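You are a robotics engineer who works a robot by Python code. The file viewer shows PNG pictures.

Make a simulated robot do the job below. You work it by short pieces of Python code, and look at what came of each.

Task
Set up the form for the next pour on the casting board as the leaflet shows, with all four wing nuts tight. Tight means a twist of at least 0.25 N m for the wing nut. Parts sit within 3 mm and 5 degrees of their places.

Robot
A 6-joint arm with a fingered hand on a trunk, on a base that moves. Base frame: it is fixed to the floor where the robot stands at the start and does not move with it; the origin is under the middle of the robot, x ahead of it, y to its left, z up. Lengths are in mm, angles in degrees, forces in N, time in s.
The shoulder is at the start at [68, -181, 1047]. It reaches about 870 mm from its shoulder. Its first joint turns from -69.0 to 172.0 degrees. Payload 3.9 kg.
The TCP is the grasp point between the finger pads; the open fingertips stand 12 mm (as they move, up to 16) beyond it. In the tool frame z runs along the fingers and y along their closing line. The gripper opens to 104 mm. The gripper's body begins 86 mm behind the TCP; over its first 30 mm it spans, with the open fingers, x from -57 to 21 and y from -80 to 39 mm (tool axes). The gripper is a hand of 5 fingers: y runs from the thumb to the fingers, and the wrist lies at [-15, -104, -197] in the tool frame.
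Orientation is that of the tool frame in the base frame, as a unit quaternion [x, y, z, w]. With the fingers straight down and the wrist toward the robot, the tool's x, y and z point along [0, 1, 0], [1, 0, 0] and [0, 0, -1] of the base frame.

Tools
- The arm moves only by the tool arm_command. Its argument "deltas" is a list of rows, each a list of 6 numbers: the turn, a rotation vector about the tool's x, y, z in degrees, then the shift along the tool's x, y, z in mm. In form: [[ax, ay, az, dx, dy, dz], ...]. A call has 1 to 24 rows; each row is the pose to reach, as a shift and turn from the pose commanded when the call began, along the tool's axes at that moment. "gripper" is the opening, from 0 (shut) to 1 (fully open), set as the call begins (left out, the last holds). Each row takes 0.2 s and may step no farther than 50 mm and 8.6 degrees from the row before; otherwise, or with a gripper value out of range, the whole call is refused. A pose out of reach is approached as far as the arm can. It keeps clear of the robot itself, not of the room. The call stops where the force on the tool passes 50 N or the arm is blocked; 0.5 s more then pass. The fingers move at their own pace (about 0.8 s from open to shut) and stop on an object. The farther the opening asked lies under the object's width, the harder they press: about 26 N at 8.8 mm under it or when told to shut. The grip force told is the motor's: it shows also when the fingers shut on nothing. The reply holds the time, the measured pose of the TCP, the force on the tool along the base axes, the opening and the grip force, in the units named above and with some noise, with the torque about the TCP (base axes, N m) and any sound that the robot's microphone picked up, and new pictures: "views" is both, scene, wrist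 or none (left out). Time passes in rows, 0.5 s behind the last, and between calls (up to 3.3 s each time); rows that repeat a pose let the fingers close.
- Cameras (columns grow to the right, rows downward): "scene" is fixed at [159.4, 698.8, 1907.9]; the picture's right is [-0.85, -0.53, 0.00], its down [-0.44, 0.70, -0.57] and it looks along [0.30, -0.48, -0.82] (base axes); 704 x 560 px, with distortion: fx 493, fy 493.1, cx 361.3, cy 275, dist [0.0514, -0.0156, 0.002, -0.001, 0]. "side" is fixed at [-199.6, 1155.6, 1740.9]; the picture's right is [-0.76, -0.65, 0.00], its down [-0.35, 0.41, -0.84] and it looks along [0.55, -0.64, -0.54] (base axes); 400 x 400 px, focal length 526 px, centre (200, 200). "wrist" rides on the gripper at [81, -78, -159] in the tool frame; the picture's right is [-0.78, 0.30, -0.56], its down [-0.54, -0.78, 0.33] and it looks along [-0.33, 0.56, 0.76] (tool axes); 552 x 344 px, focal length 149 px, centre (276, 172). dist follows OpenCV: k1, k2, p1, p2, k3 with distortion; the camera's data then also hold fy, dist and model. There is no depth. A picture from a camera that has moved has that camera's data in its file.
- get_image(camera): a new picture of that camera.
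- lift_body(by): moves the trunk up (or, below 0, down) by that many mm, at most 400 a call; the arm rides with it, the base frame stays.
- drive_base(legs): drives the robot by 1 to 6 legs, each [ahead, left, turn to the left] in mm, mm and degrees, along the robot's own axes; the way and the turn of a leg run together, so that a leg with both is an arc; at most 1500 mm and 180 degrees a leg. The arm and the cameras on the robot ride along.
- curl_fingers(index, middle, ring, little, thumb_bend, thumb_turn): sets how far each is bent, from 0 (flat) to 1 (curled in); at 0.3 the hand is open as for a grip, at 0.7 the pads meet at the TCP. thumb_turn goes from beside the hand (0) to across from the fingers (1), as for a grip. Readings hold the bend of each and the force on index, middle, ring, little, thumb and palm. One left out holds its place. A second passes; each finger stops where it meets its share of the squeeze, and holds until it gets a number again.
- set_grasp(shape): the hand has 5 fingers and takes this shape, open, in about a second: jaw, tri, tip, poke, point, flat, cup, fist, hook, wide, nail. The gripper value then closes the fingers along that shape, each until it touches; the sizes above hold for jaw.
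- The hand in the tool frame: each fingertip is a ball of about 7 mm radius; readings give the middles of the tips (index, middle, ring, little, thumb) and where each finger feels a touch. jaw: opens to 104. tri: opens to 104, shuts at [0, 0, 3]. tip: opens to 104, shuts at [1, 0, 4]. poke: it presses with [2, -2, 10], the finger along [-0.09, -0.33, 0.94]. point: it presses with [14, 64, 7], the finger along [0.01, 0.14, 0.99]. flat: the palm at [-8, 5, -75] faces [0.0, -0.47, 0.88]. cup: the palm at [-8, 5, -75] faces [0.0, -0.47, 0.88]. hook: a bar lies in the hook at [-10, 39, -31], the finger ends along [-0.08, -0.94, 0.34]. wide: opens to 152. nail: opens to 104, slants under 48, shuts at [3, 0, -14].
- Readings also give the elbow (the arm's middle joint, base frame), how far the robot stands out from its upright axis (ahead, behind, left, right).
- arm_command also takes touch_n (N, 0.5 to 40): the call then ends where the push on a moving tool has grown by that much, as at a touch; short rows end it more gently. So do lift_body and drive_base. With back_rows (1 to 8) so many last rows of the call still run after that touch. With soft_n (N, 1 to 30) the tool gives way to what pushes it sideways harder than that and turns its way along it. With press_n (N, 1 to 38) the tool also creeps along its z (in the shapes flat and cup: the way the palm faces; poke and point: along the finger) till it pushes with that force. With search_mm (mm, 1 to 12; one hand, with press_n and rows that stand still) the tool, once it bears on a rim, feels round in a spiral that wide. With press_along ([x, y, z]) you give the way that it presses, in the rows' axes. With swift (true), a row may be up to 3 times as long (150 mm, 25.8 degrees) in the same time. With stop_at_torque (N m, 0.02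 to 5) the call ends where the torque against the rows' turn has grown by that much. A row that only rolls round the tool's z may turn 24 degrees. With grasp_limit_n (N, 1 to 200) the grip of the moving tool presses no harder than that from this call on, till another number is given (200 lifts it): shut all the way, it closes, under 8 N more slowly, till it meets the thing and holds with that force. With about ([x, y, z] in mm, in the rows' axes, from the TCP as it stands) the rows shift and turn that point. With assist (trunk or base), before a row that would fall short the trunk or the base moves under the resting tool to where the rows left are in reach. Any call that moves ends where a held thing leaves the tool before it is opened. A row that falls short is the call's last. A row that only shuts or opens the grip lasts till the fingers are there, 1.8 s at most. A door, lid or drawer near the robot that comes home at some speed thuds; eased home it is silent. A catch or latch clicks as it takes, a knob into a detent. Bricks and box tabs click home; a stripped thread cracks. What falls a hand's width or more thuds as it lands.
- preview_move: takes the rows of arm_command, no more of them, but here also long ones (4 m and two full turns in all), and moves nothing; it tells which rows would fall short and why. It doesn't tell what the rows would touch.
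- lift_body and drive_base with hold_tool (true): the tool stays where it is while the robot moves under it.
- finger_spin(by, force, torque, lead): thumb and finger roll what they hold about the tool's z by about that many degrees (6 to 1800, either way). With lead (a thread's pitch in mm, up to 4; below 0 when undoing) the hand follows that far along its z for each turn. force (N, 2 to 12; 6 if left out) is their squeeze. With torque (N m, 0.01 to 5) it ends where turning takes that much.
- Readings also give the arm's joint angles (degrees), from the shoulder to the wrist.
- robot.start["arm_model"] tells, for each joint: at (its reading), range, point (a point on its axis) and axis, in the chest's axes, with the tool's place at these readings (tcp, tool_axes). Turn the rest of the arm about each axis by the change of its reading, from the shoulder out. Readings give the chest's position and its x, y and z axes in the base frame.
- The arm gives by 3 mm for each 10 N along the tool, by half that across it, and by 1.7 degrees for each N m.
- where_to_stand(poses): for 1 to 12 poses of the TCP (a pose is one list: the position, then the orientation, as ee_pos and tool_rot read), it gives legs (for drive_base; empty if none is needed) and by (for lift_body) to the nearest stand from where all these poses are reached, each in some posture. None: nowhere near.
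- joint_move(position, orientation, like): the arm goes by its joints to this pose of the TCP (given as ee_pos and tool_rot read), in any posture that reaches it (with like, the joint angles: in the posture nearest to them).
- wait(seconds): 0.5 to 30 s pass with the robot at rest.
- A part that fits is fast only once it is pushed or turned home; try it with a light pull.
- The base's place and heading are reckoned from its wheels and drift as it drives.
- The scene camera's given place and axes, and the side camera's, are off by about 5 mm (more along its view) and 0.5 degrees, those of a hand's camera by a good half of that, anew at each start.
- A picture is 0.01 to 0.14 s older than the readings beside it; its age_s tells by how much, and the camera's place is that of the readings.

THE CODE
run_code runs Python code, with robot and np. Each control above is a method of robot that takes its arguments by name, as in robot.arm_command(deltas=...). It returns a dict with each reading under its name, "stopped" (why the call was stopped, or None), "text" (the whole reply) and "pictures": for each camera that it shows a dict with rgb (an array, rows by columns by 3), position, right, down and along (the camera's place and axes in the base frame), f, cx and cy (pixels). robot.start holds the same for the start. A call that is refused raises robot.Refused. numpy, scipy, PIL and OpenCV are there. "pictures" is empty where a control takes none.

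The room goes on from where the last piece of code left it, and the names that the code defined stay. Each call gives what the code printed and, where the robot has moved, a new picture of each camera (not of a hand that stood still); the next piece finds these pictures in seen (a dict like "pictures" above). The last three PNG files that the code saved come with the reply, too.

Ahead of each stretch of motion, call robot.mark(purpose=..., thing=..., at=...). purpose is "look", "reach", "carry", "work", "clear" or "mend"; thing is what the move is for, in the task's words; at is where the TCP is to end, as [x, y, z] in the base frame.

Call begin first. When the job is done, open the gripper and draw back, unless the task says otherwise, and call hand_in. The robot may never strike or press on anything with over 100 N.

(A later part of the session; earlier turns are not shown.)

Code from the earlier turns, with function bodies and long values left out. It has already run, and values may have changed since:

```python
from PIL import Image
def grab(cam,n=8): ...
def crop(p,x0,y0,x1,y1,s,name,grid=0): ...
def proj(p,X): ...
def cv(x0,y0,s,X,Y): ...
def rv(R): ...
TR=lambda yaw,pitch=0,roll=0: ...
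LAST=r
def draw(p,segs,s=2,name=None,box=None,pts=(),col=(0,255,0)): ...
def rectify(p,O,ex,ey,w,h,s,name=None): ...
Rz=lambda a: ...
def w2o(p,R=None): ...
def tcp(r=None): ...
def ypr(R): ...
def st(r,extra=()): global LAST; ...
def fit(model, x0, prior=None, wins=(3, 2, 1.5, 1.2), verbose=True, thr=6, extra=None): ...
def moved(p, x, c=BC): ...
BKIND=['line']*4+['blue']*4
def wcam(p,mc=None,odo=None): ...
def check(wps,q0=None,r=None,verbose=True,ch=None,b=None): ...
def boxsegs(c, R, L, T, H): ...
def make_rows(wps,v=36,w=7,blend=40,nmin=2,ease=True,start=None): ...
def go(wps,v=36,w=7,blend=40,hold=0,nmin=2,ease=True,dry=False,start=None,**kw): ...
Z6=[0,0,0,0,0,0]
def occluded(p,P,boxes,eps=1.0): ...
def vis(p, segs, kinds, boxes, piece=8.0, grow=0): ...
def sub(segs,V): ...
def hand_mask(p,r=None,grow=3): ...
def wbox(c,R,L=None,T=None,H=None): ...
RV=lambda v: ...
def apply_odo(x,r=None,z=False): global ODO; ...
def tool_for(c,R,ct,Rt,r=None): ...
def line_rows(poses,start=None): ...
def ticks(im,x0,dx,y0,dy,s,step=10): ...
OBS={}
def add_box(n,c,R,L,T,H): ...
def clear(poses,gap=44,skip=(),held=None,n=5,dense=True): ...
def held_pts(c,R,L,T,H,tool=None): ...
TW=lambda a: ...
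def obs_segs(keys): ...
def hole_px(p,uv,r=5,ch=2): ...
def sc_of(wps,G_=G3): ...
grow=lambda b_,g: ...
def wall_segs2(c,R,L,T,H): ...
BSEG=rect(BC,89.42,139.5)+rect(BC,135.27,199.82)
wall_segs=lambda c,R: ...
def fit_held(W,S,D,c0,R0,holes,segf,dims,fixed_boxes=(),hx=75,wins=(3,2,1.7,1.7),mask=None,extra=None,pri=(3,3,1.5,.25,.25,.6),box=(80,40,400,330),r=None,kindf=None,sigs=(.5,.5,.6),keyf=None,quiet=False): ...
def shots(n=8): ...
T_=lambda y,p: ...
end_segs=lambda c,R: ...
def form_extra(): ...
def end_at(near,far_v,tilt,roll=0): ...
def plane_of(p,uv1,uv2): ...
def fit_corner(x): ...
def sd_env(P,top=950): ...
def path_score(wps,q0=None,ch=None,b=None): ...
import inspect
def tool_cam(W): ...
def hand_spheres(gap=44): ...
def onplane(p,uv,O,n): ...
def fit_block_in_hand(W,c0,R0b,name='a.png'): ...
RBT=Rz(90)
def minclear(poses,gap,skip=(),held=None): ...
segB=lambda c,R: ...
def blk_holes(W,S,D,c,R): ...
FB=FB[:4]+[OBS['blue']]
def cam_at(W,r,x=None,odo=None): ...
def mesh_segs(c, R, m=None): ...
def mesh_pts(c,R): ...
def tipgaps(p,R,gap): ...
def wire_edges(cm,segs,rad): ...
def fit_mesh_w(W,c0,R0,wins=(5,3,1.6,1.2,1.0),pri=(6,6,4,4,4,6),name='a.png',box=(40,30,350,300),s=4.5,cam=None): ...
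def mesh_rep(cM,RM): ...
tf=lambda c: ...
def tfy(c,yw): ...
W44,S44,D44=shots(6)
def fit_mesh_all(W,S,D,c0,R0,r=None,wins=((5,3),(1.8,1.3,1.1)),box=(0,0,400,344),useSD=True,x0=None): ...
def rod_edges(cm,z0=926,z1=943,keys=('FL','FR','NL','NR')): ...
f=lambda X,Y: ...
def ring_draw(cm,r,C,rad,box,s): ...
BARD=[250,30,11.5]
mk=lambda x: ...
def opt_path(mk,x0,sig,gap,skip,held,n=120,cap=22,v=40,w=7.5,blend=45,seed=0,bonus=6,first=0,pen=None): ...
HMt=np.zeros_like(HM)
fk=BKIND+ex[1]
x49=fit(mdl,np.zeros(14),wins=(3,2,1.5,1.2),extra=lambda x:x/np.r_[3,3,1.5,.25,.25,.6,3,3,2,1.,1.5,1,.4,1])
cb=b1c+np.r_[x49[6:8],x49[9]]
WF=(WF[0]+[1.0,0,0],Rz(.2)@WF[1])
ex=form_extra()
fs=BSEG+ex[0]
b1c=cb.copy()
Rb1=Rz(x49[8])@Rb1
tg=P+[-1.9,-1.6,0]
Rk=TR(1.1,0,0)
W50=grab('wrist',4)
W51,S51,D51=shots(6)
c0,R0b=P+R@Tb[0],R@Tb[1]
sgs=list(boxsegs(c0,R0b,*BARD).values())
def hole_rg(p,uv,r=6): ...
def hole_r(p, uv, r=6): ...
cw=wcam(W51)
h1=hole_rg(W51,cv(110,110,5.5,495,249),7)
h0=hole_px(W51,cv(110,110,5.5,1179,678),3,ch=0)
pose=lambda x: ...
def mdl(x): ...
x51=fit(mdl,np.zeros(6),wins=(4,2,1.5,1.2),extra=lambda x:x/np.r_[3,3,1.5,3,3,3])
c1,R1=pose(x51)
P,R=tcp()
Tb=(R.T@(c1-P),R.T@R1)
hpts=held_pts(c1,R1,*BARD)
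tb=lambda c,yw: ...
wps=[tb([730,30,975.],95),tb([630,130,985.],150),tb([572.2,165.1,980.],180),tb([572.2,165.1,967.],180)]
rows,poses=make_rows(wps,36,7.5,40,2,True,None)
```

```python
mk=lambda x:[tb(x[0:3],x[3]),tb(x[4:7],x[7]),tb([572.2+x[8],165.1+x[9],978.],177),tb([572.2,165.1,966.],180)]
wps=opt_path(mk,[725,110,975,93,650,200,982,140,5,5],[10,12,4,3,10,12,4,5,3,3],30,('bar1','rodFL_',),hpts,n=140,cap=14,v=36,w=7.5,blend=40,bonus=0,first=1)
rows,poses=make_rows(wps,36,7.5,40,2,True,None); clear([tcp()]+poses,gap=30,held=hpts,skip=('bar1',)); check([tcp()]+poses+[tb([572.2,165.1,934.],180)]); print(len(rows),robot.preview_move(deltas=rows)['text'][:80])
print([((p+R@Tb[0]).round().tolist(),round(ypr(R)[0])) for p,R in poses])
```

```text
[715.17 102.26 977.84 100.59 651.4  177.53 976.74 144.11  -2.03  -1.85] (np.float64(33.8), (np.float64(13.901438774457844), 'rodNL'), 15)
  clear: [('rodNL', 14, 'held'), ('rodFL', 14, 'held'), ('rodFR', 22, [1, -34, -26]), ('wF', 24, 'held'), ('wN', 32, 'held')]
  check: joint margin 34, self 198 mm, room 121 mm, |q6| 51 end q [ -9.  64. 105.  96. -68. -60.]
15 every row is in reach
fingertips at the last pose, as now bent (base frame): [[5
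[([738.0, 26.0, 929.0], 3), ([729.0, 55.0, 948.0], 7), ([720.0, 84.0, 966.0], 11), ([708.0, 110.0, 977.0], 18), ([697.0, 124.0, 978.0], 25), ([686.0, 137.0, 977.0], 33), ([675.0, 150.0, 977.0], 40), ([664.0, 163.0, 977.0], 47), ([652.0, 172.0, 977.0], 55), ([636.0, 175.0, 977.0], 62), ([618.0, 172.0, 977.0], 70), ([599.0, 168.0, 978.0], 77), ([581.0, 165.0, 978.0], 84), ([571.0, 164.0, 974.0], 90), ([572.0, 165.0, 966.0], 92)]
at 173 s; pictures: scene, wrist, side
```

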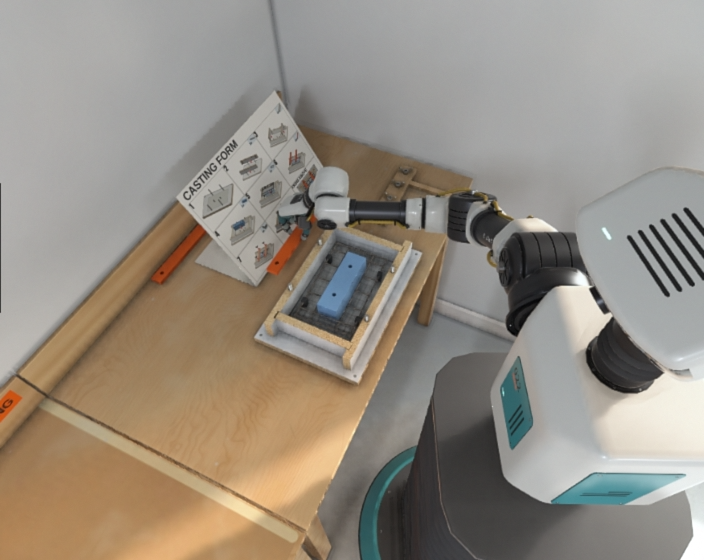

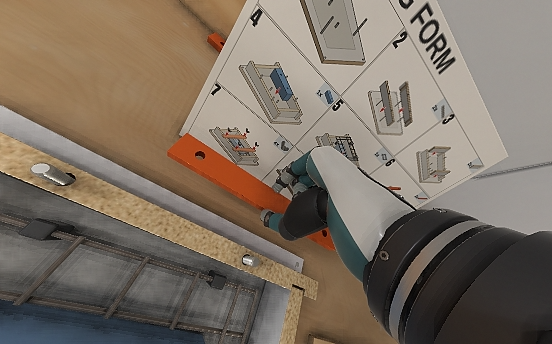

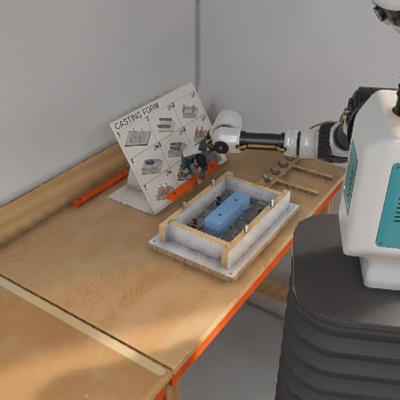

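```python
wps[-1]=tb([572.2,165.1,969.],180); wps[-2]=tb([574,165.5,979.],176)
go(wps,v=36,w=7.5,blend=40,hold=1); print(LAST['fingertips'])
W52,S52,D52=shots(8); P,R=tcp(); c0,R0b=P+R@Tb[0],R@Tb[1]; sgs=list(boxsegs(c0,R0b,*BARD).values())+obs_segs(['rodFL','rodNL'])
draw(wcam(W52),sgs,4,'a.png',(60,60,400,344)); Image.fromarray(np.hstack([draw(S52,sgs,7,None,(260,225,390,345)),draw(D52,sgs,7,None,(150,150,280,270))])).save('b.png')
```

```text
check: joint margin 34, self 198 mm, room 121 mm, |q6| 51 end q [-12.  74. 109. 104. -62. -58.]
stop: None | t 176.6 | tcp [575.6 168.5 971. ] ypr [91.91  1.92 -0.49] | F [1.1, -0.1, 0.4] M [-0.02, -0.02, -0.06] | gap 21.5 grip 20.0 [18.9, 0.0, 0.0, 0.1, 18.9, 0.0] | q [-11.6, 73.3, 0.0, 109.4, 102.3, -62.6, -56.9] | base [ 94.6 362.7  25.2]
    touch : [[2.3, 13.9, 4.1], None, None, None, [0.2, -16.1, 3.2]]
    joints allow a turn about the tool's z of : [10.0, -40.0]
[[1.8, 18.2, 3.9], [-9.0, -3.4, -59.8], [-24.9, -3.3, -66.1], [-37.3, -6.2, -71.2], [0.8, -21.7, 3.2]]
at 177 s; pictures: scene, wrist, side, a.png, b.png
```

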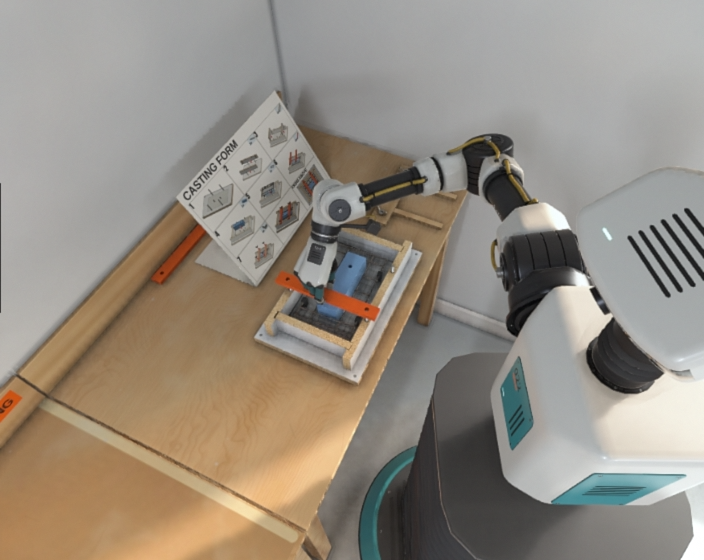

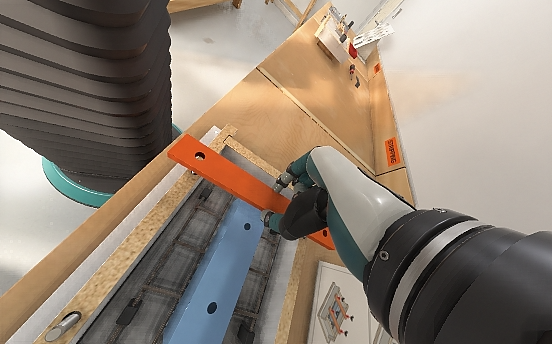

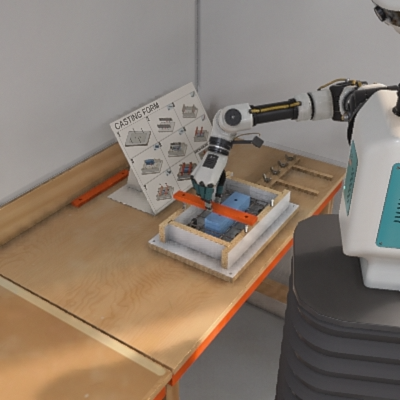

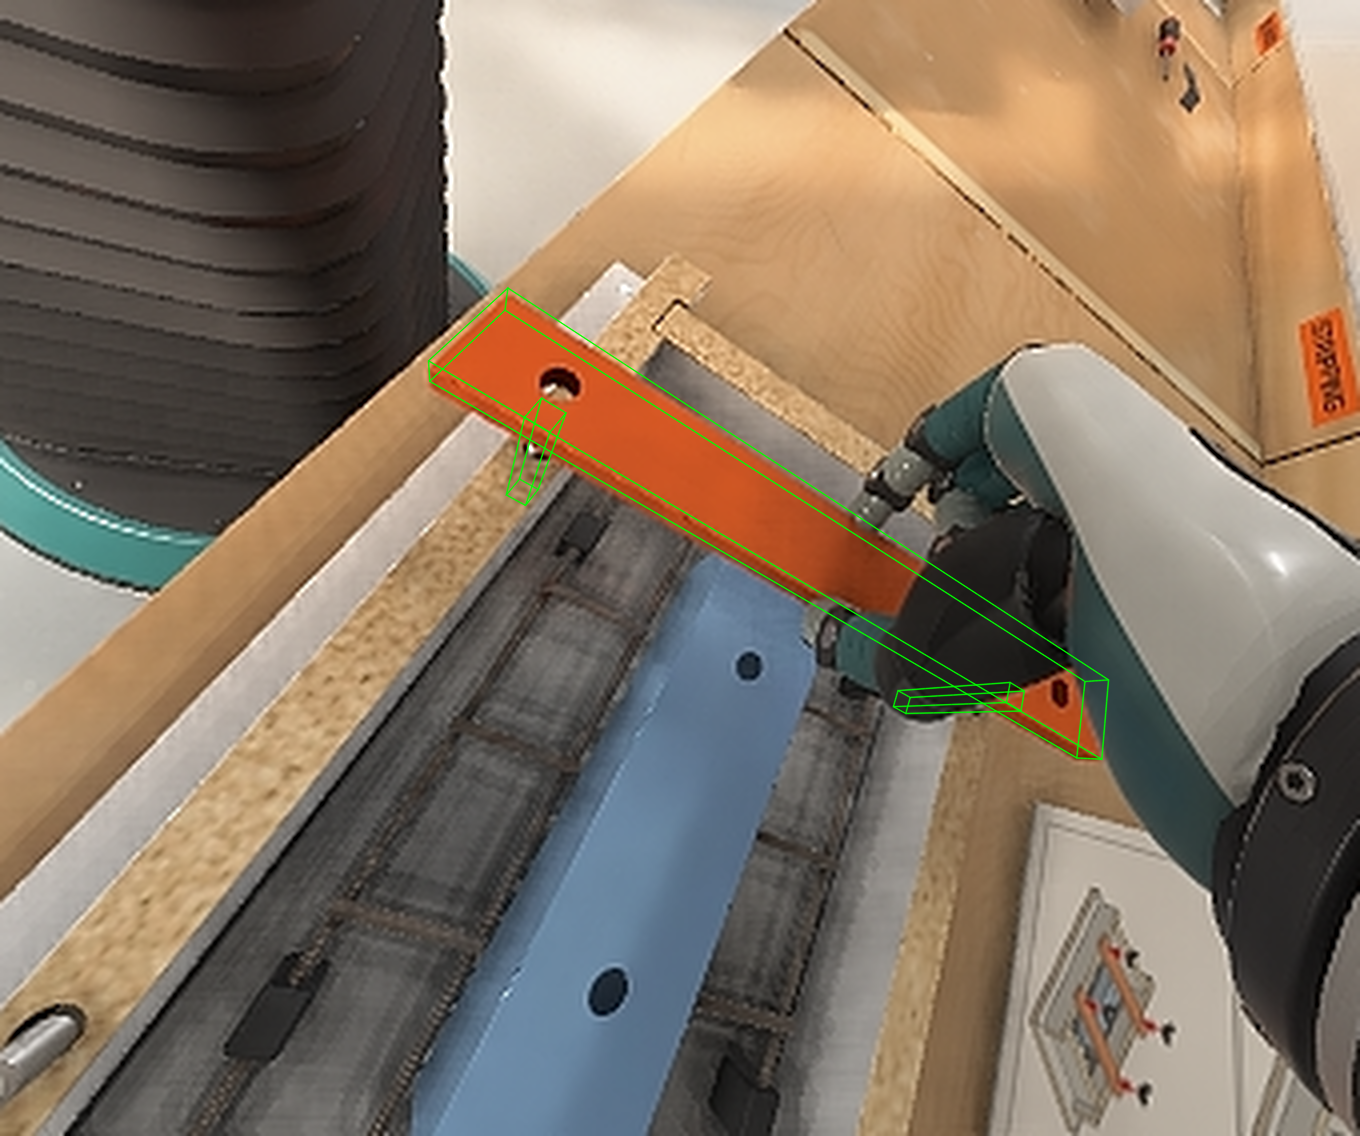

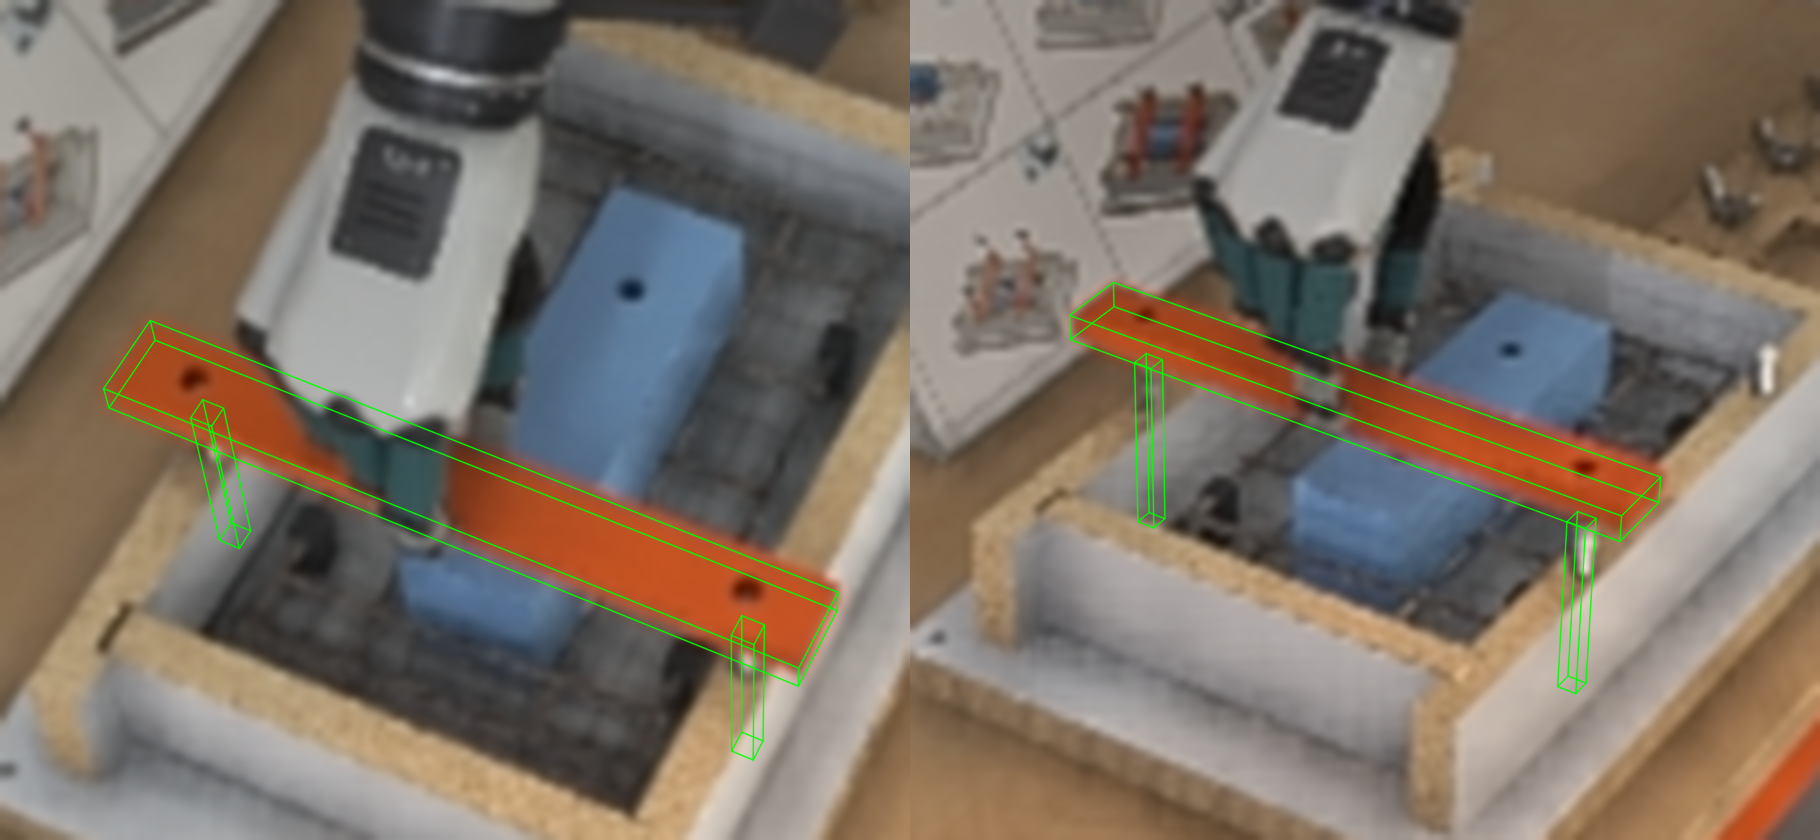

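```python
RD=dict(FL=np.array([671.6,165.1]),FR=np.array([671.6,15.1]),NL=np.array([472.8,165.1]),NR=np.array([472.8,15.1]))
def fit_bar(W,S,D,c0,R0,r=None,box=(60,100,380,344),holesSD=True,wins=((3,2),(1.6,1.2)),holeW=(1,-1),extra_boxes=()):
    r=r or LAST; P0=tcp(r)[0]; cw=wcam(W); mS,mD=hand_mask(S,r),hand_mask(D,r); x=np.zeros(13); pose=lambda x:(c0+x[6:9],RV(x[9:12])@R0)
    hW={s_:hole_rg(W,proj(cw,c0+R0@[s_*99.5,0,0])[0],7 if s_>0 else 4) for s_ in holeW}
    hS={(k,s_):hole_rg(cm,proj(cm,c0+R0@[s_*99.5,0,0])[0],3) for k,cm in(('S',S),('D',D)) for s_ in(1,-1)} if holesSD else {}
    hB=[(np.array([572.4,v,921.3]),hole_px(W,proj(cw,[572.4,v,921.3])[0],6)) for v in(44.8,134.8) if 8<proj(cw,[572.4,v,921.3])[0][1]<335 and not occluded(cw,np.array([[572.4,v,921.8]]),[grow(wbox(c0,R0,*BARD),4)])[0] and not HMt[tuple(proj(cw,[572.4,v,921.3])[0][::-1].round().astype(int))]]
    for rep,ws in enumerate(wins):
        c,R_=pose(x); bx=wbox(c,R_,250,30,BARD[2]+x[12]); sg=list(boxsegs(c,R_,250,30,BARD[2]+x[12]).values()); cm=moved(cw,x[:6],P0)
        VB=vis(cm,fs,None,FB+[grow(bx,2)]+list(extra_boxes)); VV=[vis(c_,sg,None,[bx]+FB) for c_ in(cm,S,D)]
        def mdl(x):
            c,R_=pose(x); sg=list(boxsegs(c,R_,250,30,BARD[2]+x[12]).values()); cm=moved(cw,x[:6],P0); H=lambda s_:c+R_@[s_*99.5,0,0]
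            return [dict(cam=cm,segs=sub(fs,VB),kind=[fk[v[0]] for v in VB],mask=HMt,thr=4,pts=[(X,uv,.5) for X,uv in hB]),
                dict(cam=cm,segs=sub(sg,VV[0]),kind='chroma',mask=HMt,thr=8,pts=[(H(s_),uv,.12 if s_>0 else .25) for s_,uv in hW.items()]),
                dict(cam=S,segs=sub(sg,VV[1]),kind='chroma',mask=mS,thr=8,pts=[(H(s_),uv,.2) for (k,s_),uv in hS.items() if k=='S']),
                dict(cam=D,segs=sub(sg,VV[2]),kind='chroma',mask=mD,thr=8,sig=.6,pts=[(H(s_),uv,.3) for (k,s_),uv in hS.items() if k=='D'])]
        x=fit(mdl,x,wins=ws,verbose=rep==len(wins)-1,extra=lambda x:x/np.r_[3,3,1.5,.25,.25,.6,10,10,10,4,4,4,1])
    M=mdl(x); c,R_=pose(x); draw(M[0]['cam'],M[0]['segs']+M[1]['segs'],4,'a.png',box,pts=[np.r_[v,946] for v in RD.values()])
    print('bar',c.round(2),np.degrees(rv(R_@Rz(180).T)).round(2),'holes',[(c+R_@[s_*99.5,0,-BARD[2]-x[12]]).round(1).tolist() for s_ in(1,-1)]); return x,c,R_
x52,c2,R2=fit_bar(W52,S52,D52,c0,R0b)
```

```text
Traceback (most recent call last):
  File "code142", line 19, in <module>
    x52,c2,R2=fit_bar(W52,S52,D52,c0,R0b)
              ~~~~~~~^^^^^^^^^^^^^^^^^^^^
  File "code142", line 3, in fit_bar
    r=r or LAST; P0=tcp(r)[0]; cw=wcam(W); mS,mD=hand_mask(S,r),hand_mask(D,r); x=np.zeros(13); pose=lambda x:(c0+x[6:9],RV(x[9:12])@R0)
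                                                 ~~~~~~~~~^^^^^
  File "code32", line 36, in hand_mask
    pts=fk(np.array(r['joint angles']),chest_w(r))[2]
        ~~^^^^^^^^^^^^^^^^^^^^^^^^^^^^^^^^^^^^^^^^
TypeError: 'list' object is not callable
at 177 s; pictures: none, as the robot has not moved
```

```python
import linecache, ast
fkinds=list(BKIND+ex[1])
for k,v in list(linecache.cache.items()):
    if k.startswith('code') and len(v)==4 and any(l.startswith('def fk(') for l in v[2]):
        src=''.join(v[2])
        for nd in ast.parse(src).body:
            if isinstance(nd,ast.FunctionDef) and nd.name=='fk': print(k); fksrc=ast.get_source_segment(src,nd)
print(fksrc); exec(fksrc)
s_=inspect.getsource(fit_bar).replace('[fk[v[0]]','[fkinds[v[0]]'); FITBAR=s_; exec(s_)
x52,c2,R2=fit_bar(W52,S52,D52,c0,R0b)
```

```text
code8
x [-1.32  0.21  2.18  0.02 -0.03 -0.08 -0.27 -0.88  1.64  0.33  0.64  0.42 -0.74] sd [0.1  0.39 0.18 0.09 0.04 0.04 0.15 0.26 0.27 0.92 0.11 0.06 0.26]
   edges [(0, 38, -0.17), (2, 99, -0.27), (5, 119, 0.03), (6, 9, 0.28), (7, 4, -0.22), (8, 26, 0.04), (9, 112, 0.12), (10, 12, -0.29), (11, 102, -0.08), (12, 3, -0.33), (14, 3, -1.15), (20, 47, 0.0)]
   pts [[-0.38, -1.3], [0.26, 0.22]]
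   edges [(0, 5, -0.42), (1, 59, 0.02), (2, 63, -0.02), (3, 13, -0.06), (5, 1, -0.59), (6, 1, 0.11)]
   pts [[0.09, 0.03], [-0.27, 0.54]]
   edges [(0, 29, -0.04), (2, 36, 0.01), (3, 5, 0.79), (4, 5, -0.02), (5, 5, -0.29)]
   pts [[0.07, 0.05], [0.18, -0.08]]
   edges [(0, 25, -0.03), (2, 37, 0.03), (4, 3, 0.36), (5, 3, 0.53)]
   pts [[-0.21, -0.21], [-3.67, 7.36]]
bar [572.3  166.33 969.28] [0.18 0.69 0.43] holes [[472.7, 165.6, 959.7], [671.7, 167.1, 957.3]]
at 177 s; pictures: a.png
```

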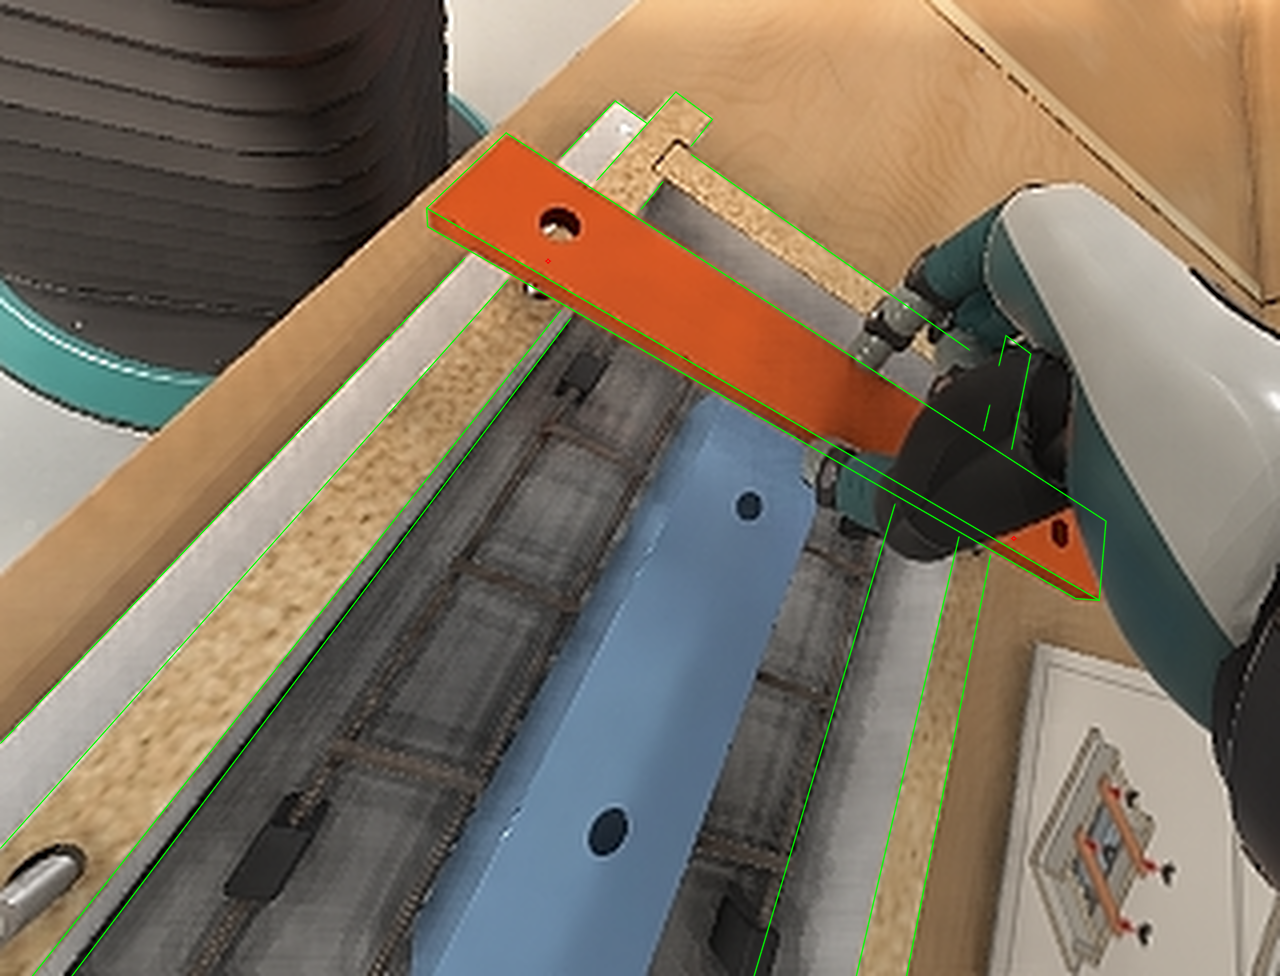

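```python
BARD=[250,30,10.6]; apply_odo(x52[:6]); P,R=tcp(); Tb=(R.T@(c2-P),R.T@R2)
pt,Rt=tool_for(c2,R2,[572.3,165.1,960.],RV([0.18,0,0])@Rz(180))
st(robot.arm_command(deltas=line_rows([(P*.4+pt*.6,RV(np.degrees(rv(Rt@R.T))*.7)@R),(pt,Rt),(pt,Rt)])))
W53,S53,D53=shots(8); P,R=tcp(); x53,c3,R3=fit_bar(W53,S53,D53,P+R@Tb[0],R@Tb[1])
```

```text
stop: None | t 177.3 | tcp [574.2 166.6 962.3] ypr [91.14  1.13 -0.31] | F [0.3, 0.3, 0.6] M [0.04, -0.01, -0.05] | gap 21.5 grip 20.2 [19.0, 0.0, 0.1, 0.0, 19.0, 0.0] | q [-12.3, 72.1, 0.0, 109.3, 100.4, -61.8, -57.0] | base [ 93.5 363.6  25.1]
    touch : [[1.8, 14.3, 4.4], None, None, None, [0.9, -15.8, 3.2]]
    joints allow a turn about the tool's z of : [10.0, -40.0]
x [ 0.89 -0.67  2.99  0.03 -0.01 -0.13  1.02  0.67 -0.73 -1.29 -0.09  0.2   0.19] sd [0.08 0.31 0.19 0.11 0.04 0.03 0.15 0.21 0.23 0.7  0.11 0.06 0.24]
   edges [(0, 37, -0.29), (2, 99, -0.33), (5, 119, 0.03), (6, 11, 0.32), (7, 4, -0.05), (8, 113, 0.14), (9, 12, -0.28), (10, 102, -0.09), (11, 5, -0.33), (13, 2, -1.11), (17, 3, -0.02), (19, 48, 0.03)]
   pts [[-0.21, -1.37], [0.12, 0.1]]
   edges [(0, 27, -0.02), (1, 59, 0.04), (2, 64, -0.06), (3, 13, -0.07), (5, 1, -0.51), (6, 1, 0.05)]
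   pts [[0.19, 0.01], [-0.09, 0.74]]
   edges [(0, 30, 0.03), (2, 35, 0.01), (3, 5, 0.66), (4, 5, 0.05), (5, 5, -0.37)]
   pts [[-0.04, -0.09], [-0.03, 0.01]]
   edges [(0, 25, -0.13), (2, 37, -0.04), (4, 3, 0.34), (5, 3, -0.06)]
   pts [[-2.22, 7.66], [-1.48, 8.12]]
bar [573.26 164.91 959.83] [-1.27 -0.2  -0.06] holes [[473.8, 164.8, 948.7], [672.8, 164.6, 949.4]]
at 177 s; pictures: scene, wrist, side, a.png
```

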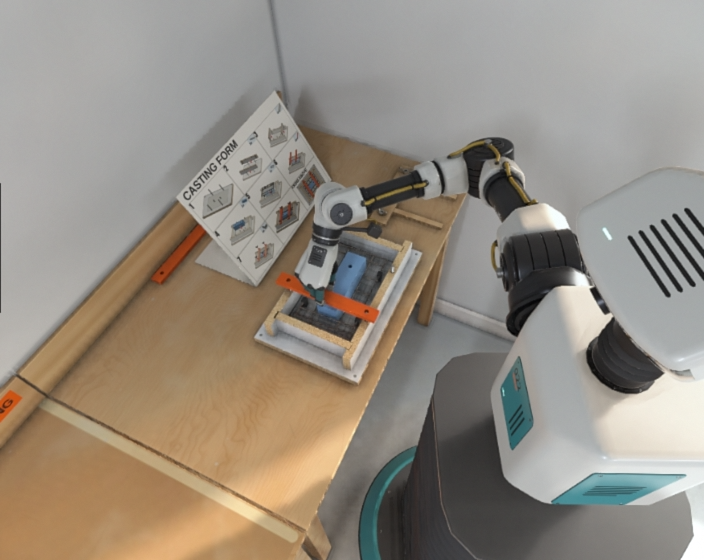

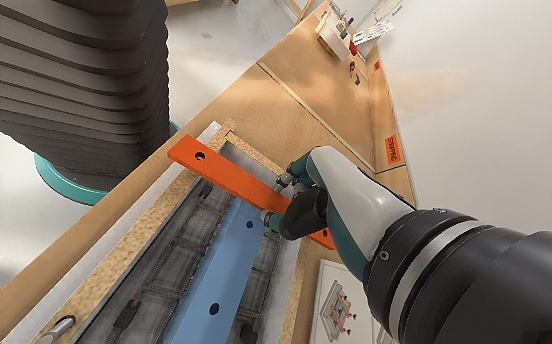

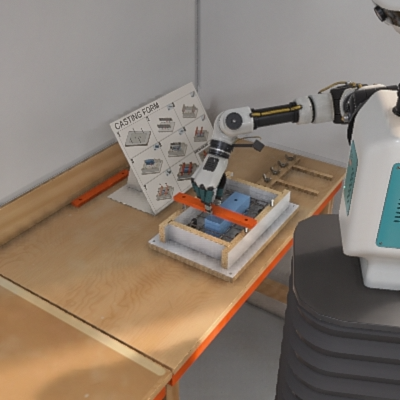

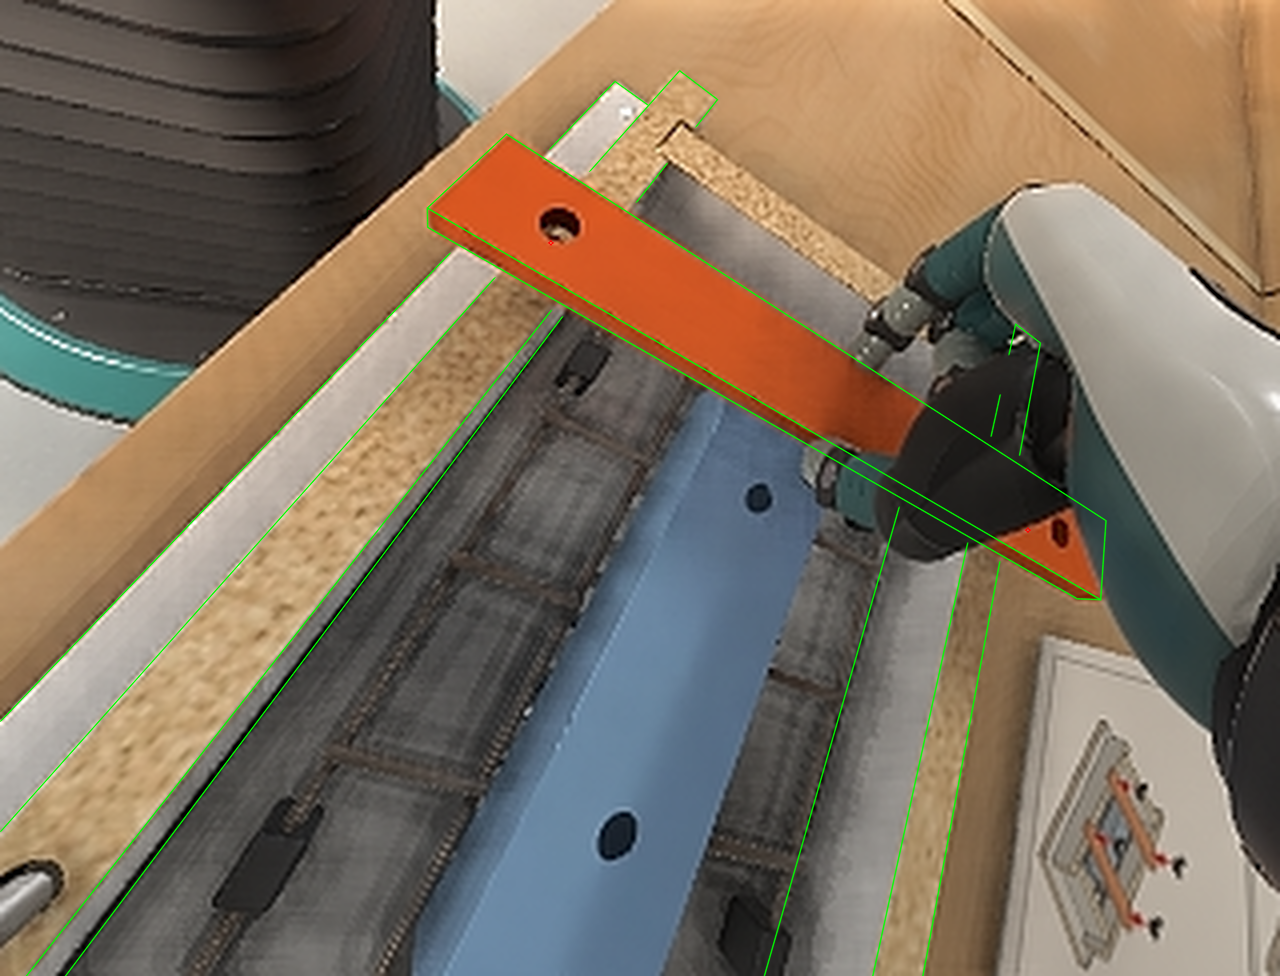

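```python
P,R=tcp(); Tb=(R.T@(c3-(P+x53[:3]*[1,1,0])),R.T@R3)
st(robot.arm_command(deltas=line_rows([(P+[-.8,.3,-d],R) for d in(1,2.5,4.5,7,10)]),touch_n=3))
W54,S54,D54=shots(6); Pn,Rn=tcp(); x54,c4,R4=fit_bar(W54,S54,D54,c3+(Pn-P),R3,holesSD=False)
```

```text
stop: None | t 178.7 | tcp [572.9 167.3 950.8] ypr [91.14  1.13 -0.31] | F [0.5, 0.1, -1.1] M [-0.01, 0.02, 0.0] | gap 21.5 grip 20.4 [18.9, 0.1, 0.0, 0.0, 19.0, 0.0] | q [-11.9, 69.6, 0.0, 108.5, 98.3, -63.0, -57.5] | base [ 93.5 363.6  25.1]
    touch : [[2.0, 14.9, 3.9], None, None, None, [0.8, -16.2, 3.6]]
    joints allow a turn about the tool's z of : [10.0, -40.0]
x [-0.11  0.88  1.29 -0.07 -0.01 -0.03  0.04 -0.88  1.22  0.84  0.17 -0.02  0.27] sd [0.08 0.35 0.18 0.11 0.04 0.03 0.16 0.25 0.24 0.66 0.11 0.06 0.26]
   edges [(0, 32, -0.32), (2, 99, -0.34), (4, 119, 0.03), (5, 13, 0.35), (6, 4, -0.07), (7, 112, 0.18), (8, 15, -0.25), (9, 101, -0.11), (10, 7, -0.37), (12, 3, -1.23), (16, 11, -0.16), (18, 49, 0.01)]
   pts [[0.51, -0.49], [0.05, 0.24]]
   edges [(0, 32, -0.07), (1, 59, 0.08), (2, 63, -0.03), (3, 13, -0.04), (5, 1, -0.44), (6, 1, 0.39)]
   pts [[0.28, -0.04], [0.02, 0.93]]
   edges [(0, 28, -0.02), (2, 35, 0.03), (3, 5, 0.85), (4, 5, 0.08), (5, 5, -0.16)]
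   edges [(0, 24, -0.13), (2, 37, -0.02), (4, 3, 0.33), (5, 3, 0.07)]
bar [571.98 164.79 949.55] [-0.44 -0.03 -0.08] holes [[472.5, 164.9, 938.6], [671.5, 164.6, 938.7]]
at 179 s; pictures: scene, wrist, side, a.png
```

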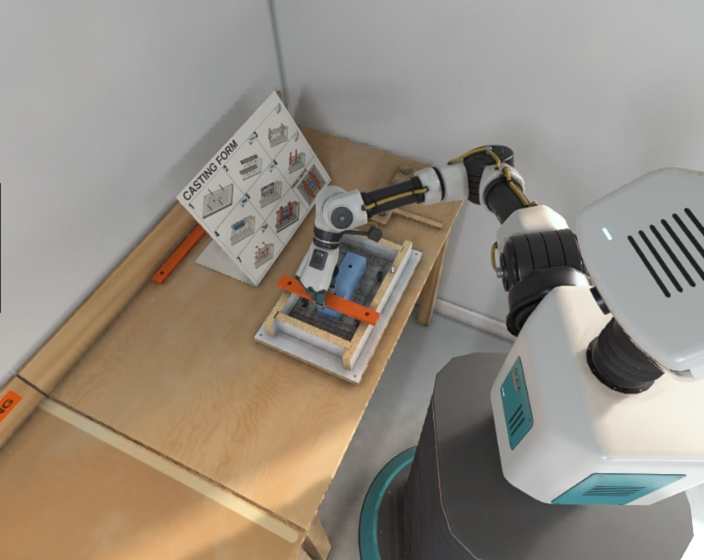

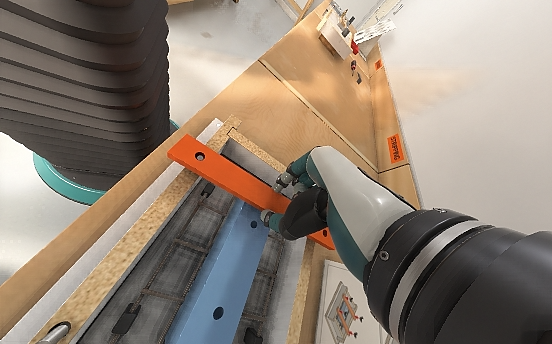

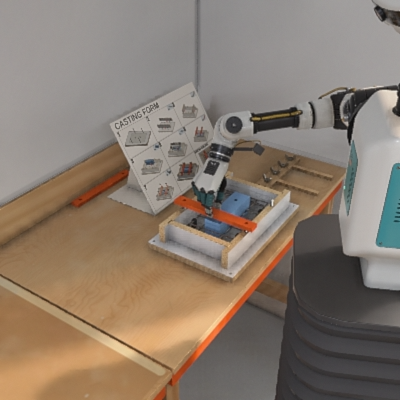

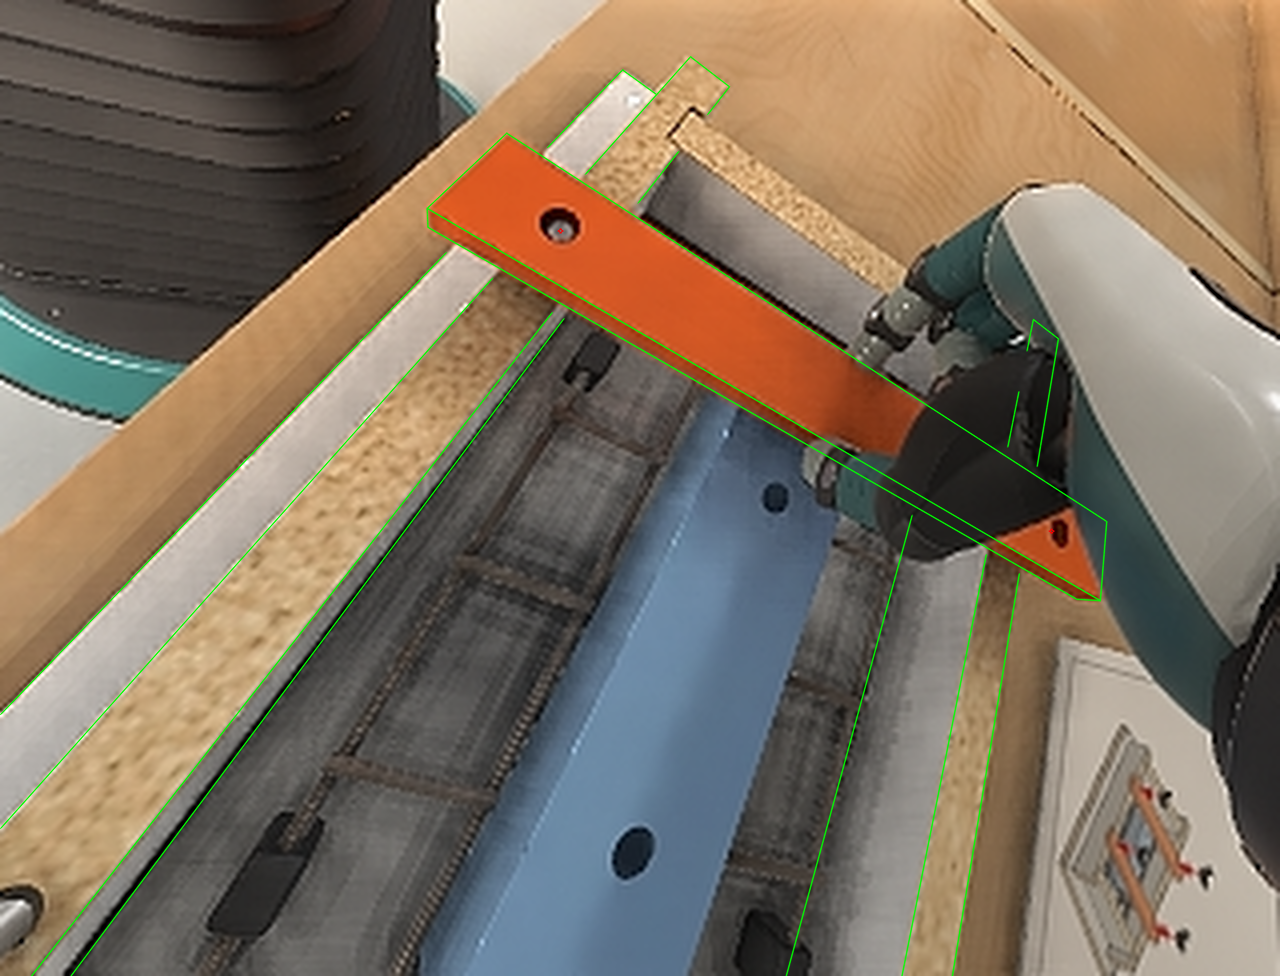

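```python
P,R=tcp()
st(robot.arm_command(deltas=line_rows([(P+[0,0,-d],R) for d in(4,8,12,14,16,17.5,19)]),touch_n=3))
W55,S55,D55=shots(6); Pn,Rn=tcp(); x55,c5,R5=fit_bar(W55,S55,D55,c4+(Pn-P),R4,holesSD=False,holeW=())
```

```text
stop: stopped in row 7: the force on the tool changed by as much as was asked; the commanded pose now lies on the row's line, as far along as the tool got | t 180.7 | tcp [573.3 166.8 936.4] ypr [91.14  1.13 -0.31] | F [-0.5, -0.5, -0.5] M [-0.01, -0.02, -0.01] | gap 21.5 grip 20.0 [19.0, 0.1, 0.0, 0.0, 19.0, 0.1] | q [-10.7, 65.3, 0.0, 107.0, 95.0, -65.4, -58.4] | base [ 93.5 363.6  25.1]
    touch : [[2.1, 14.2, 4.0], None, None, None, [1.3, -16.2, 3.0]]
    joints allow a turn about the tool's z of : [20.0, -40.0]
    stopped in row 7 : the force on the tool changed by as much as was asked; the commanded pose now lies on the row's line, as far along as the tool got
x [ 0.33 -0.   -0.17 -0.37  0.01 -0.03  0.42 -2.55  1.59 19.7   0.44  0.18  5.89] sd [0.07 0.34 0.18 0.11 0.04 0.04 0.23 0.26 0.33 0.46 0.15 0.08 0.44]
   edges [(1, 34, -0.44), (3, 99, -0.4), (4, 1, 0.61), (5, 38, 0.0), (7, 116, 0.04), (8, 16, 0.46), (9, 4, 0.09), (10, 115, 0.18), (11, 22, -0.17), (12, 103, -0.11), (13, 11, -0.39), (15, 2, -1.21), (19, 20, -0.18), (21, 49, 0.04)]
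   pts [[0.08, -1.69], [-1.41, 1.07]]
   edges [(0, 57, -0.12), (1, 60, 0.19), (4, 25, -0.04), (5, 6, 0.09), (6, 11, -0.1), (8, 1, -1.0)]
   edges [(0, 27, 0.26), (1, 9, -0.97), (2, 35, -0.21), (3, 1, 1.08), (4, 3, 0.66), (5, 4, -0.14), (6, 2, 0.01), (7, 1, -0.96), (8, 2, -0.86)]
   edges [(0, 22, -0.3), (1, 8, 0.32), (2, 34, 0.32), (4, 2, 0.6), (5, 2, -0.44), (6, 2, 0.21), (8, 2, -0.59)]
bar [572.84 161.68 936.74] [19.26  0.43  0.1 ] holes [[473.2, 166.8, 921.9], [672.2, 167.4, 920.5]]
at 181 s; pictures: scene, wrist, side, a.png
```

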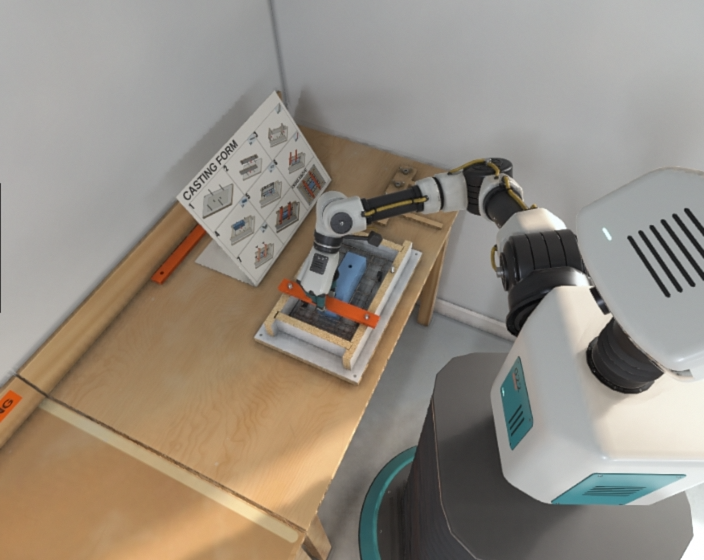

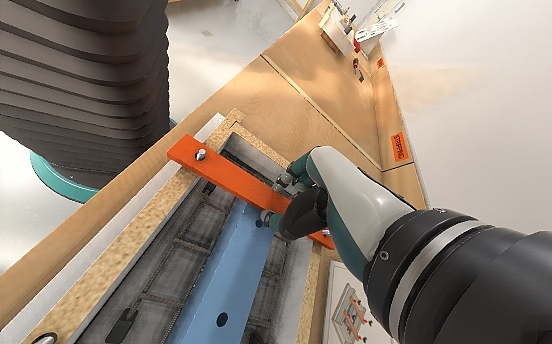

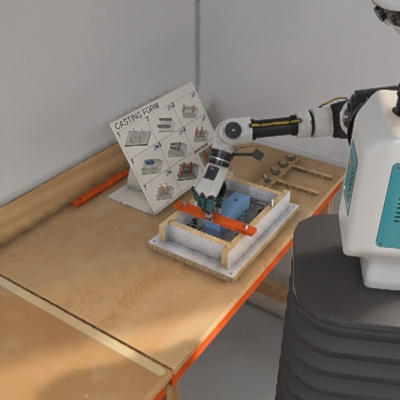

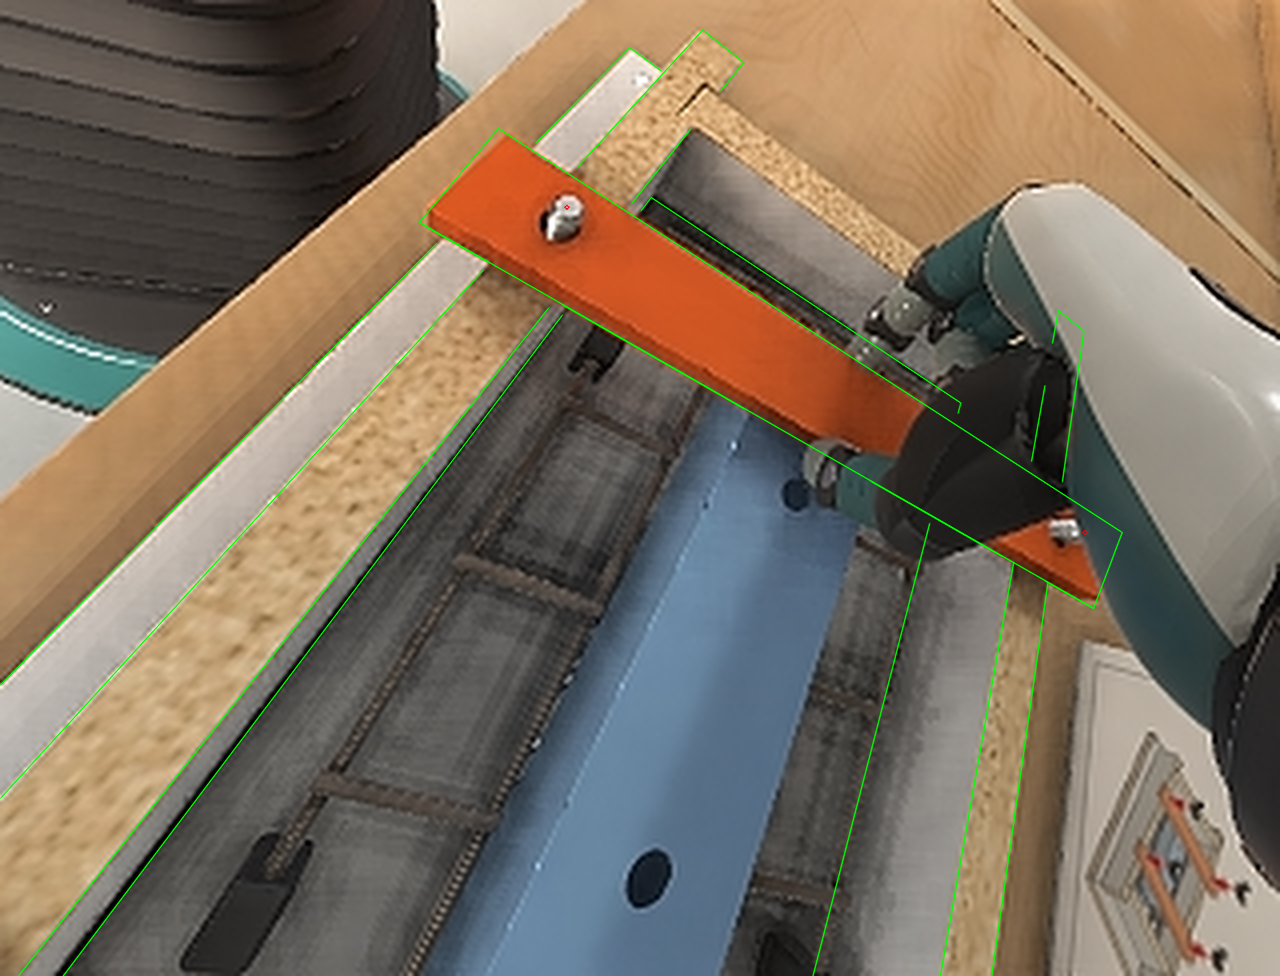

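```python
add_box('bar1',[572.4,165,933.3],Rz(180),*BARD)
ims=[]
for cm in(S55,D55):
    im=rectify(cm,np.array([1075,290,860.5]),np.array([0,-1,0.]),np.array([-1,0,0.]),310,130,4.5); ims.append(ticks(im,290,-1,1075,-1,4.5,10))
Image.fromarray(np.vstack(ims)).save('a.png')
b2c=np.array([1023.,127.5,860.5]); Rb2=Rz(90-np.degrees(np.arctan2(2,199))); add_box('bar2',b2c,Rb2,*BARD)
sg=obs_segs(['bar2','back'])+[(np.array([975,159,850.]),np.array([785,159,850.])),(np.array([975,159,850.]),np.array([933,159,1115.])),(np.array([975,159,850.]),np.array([975,-261,850.]))]
Image.fromarray(np.hstack([draw(S55,sg,7,None,(130,170,260,300)),draw(D55,sg,7,None,(50,110,180,240))])).save('b.png')
crop(W44,225,5,300,110,10,'c.png')
```

```text
at 181 s; pictures: a.png, b.png, c.png
```

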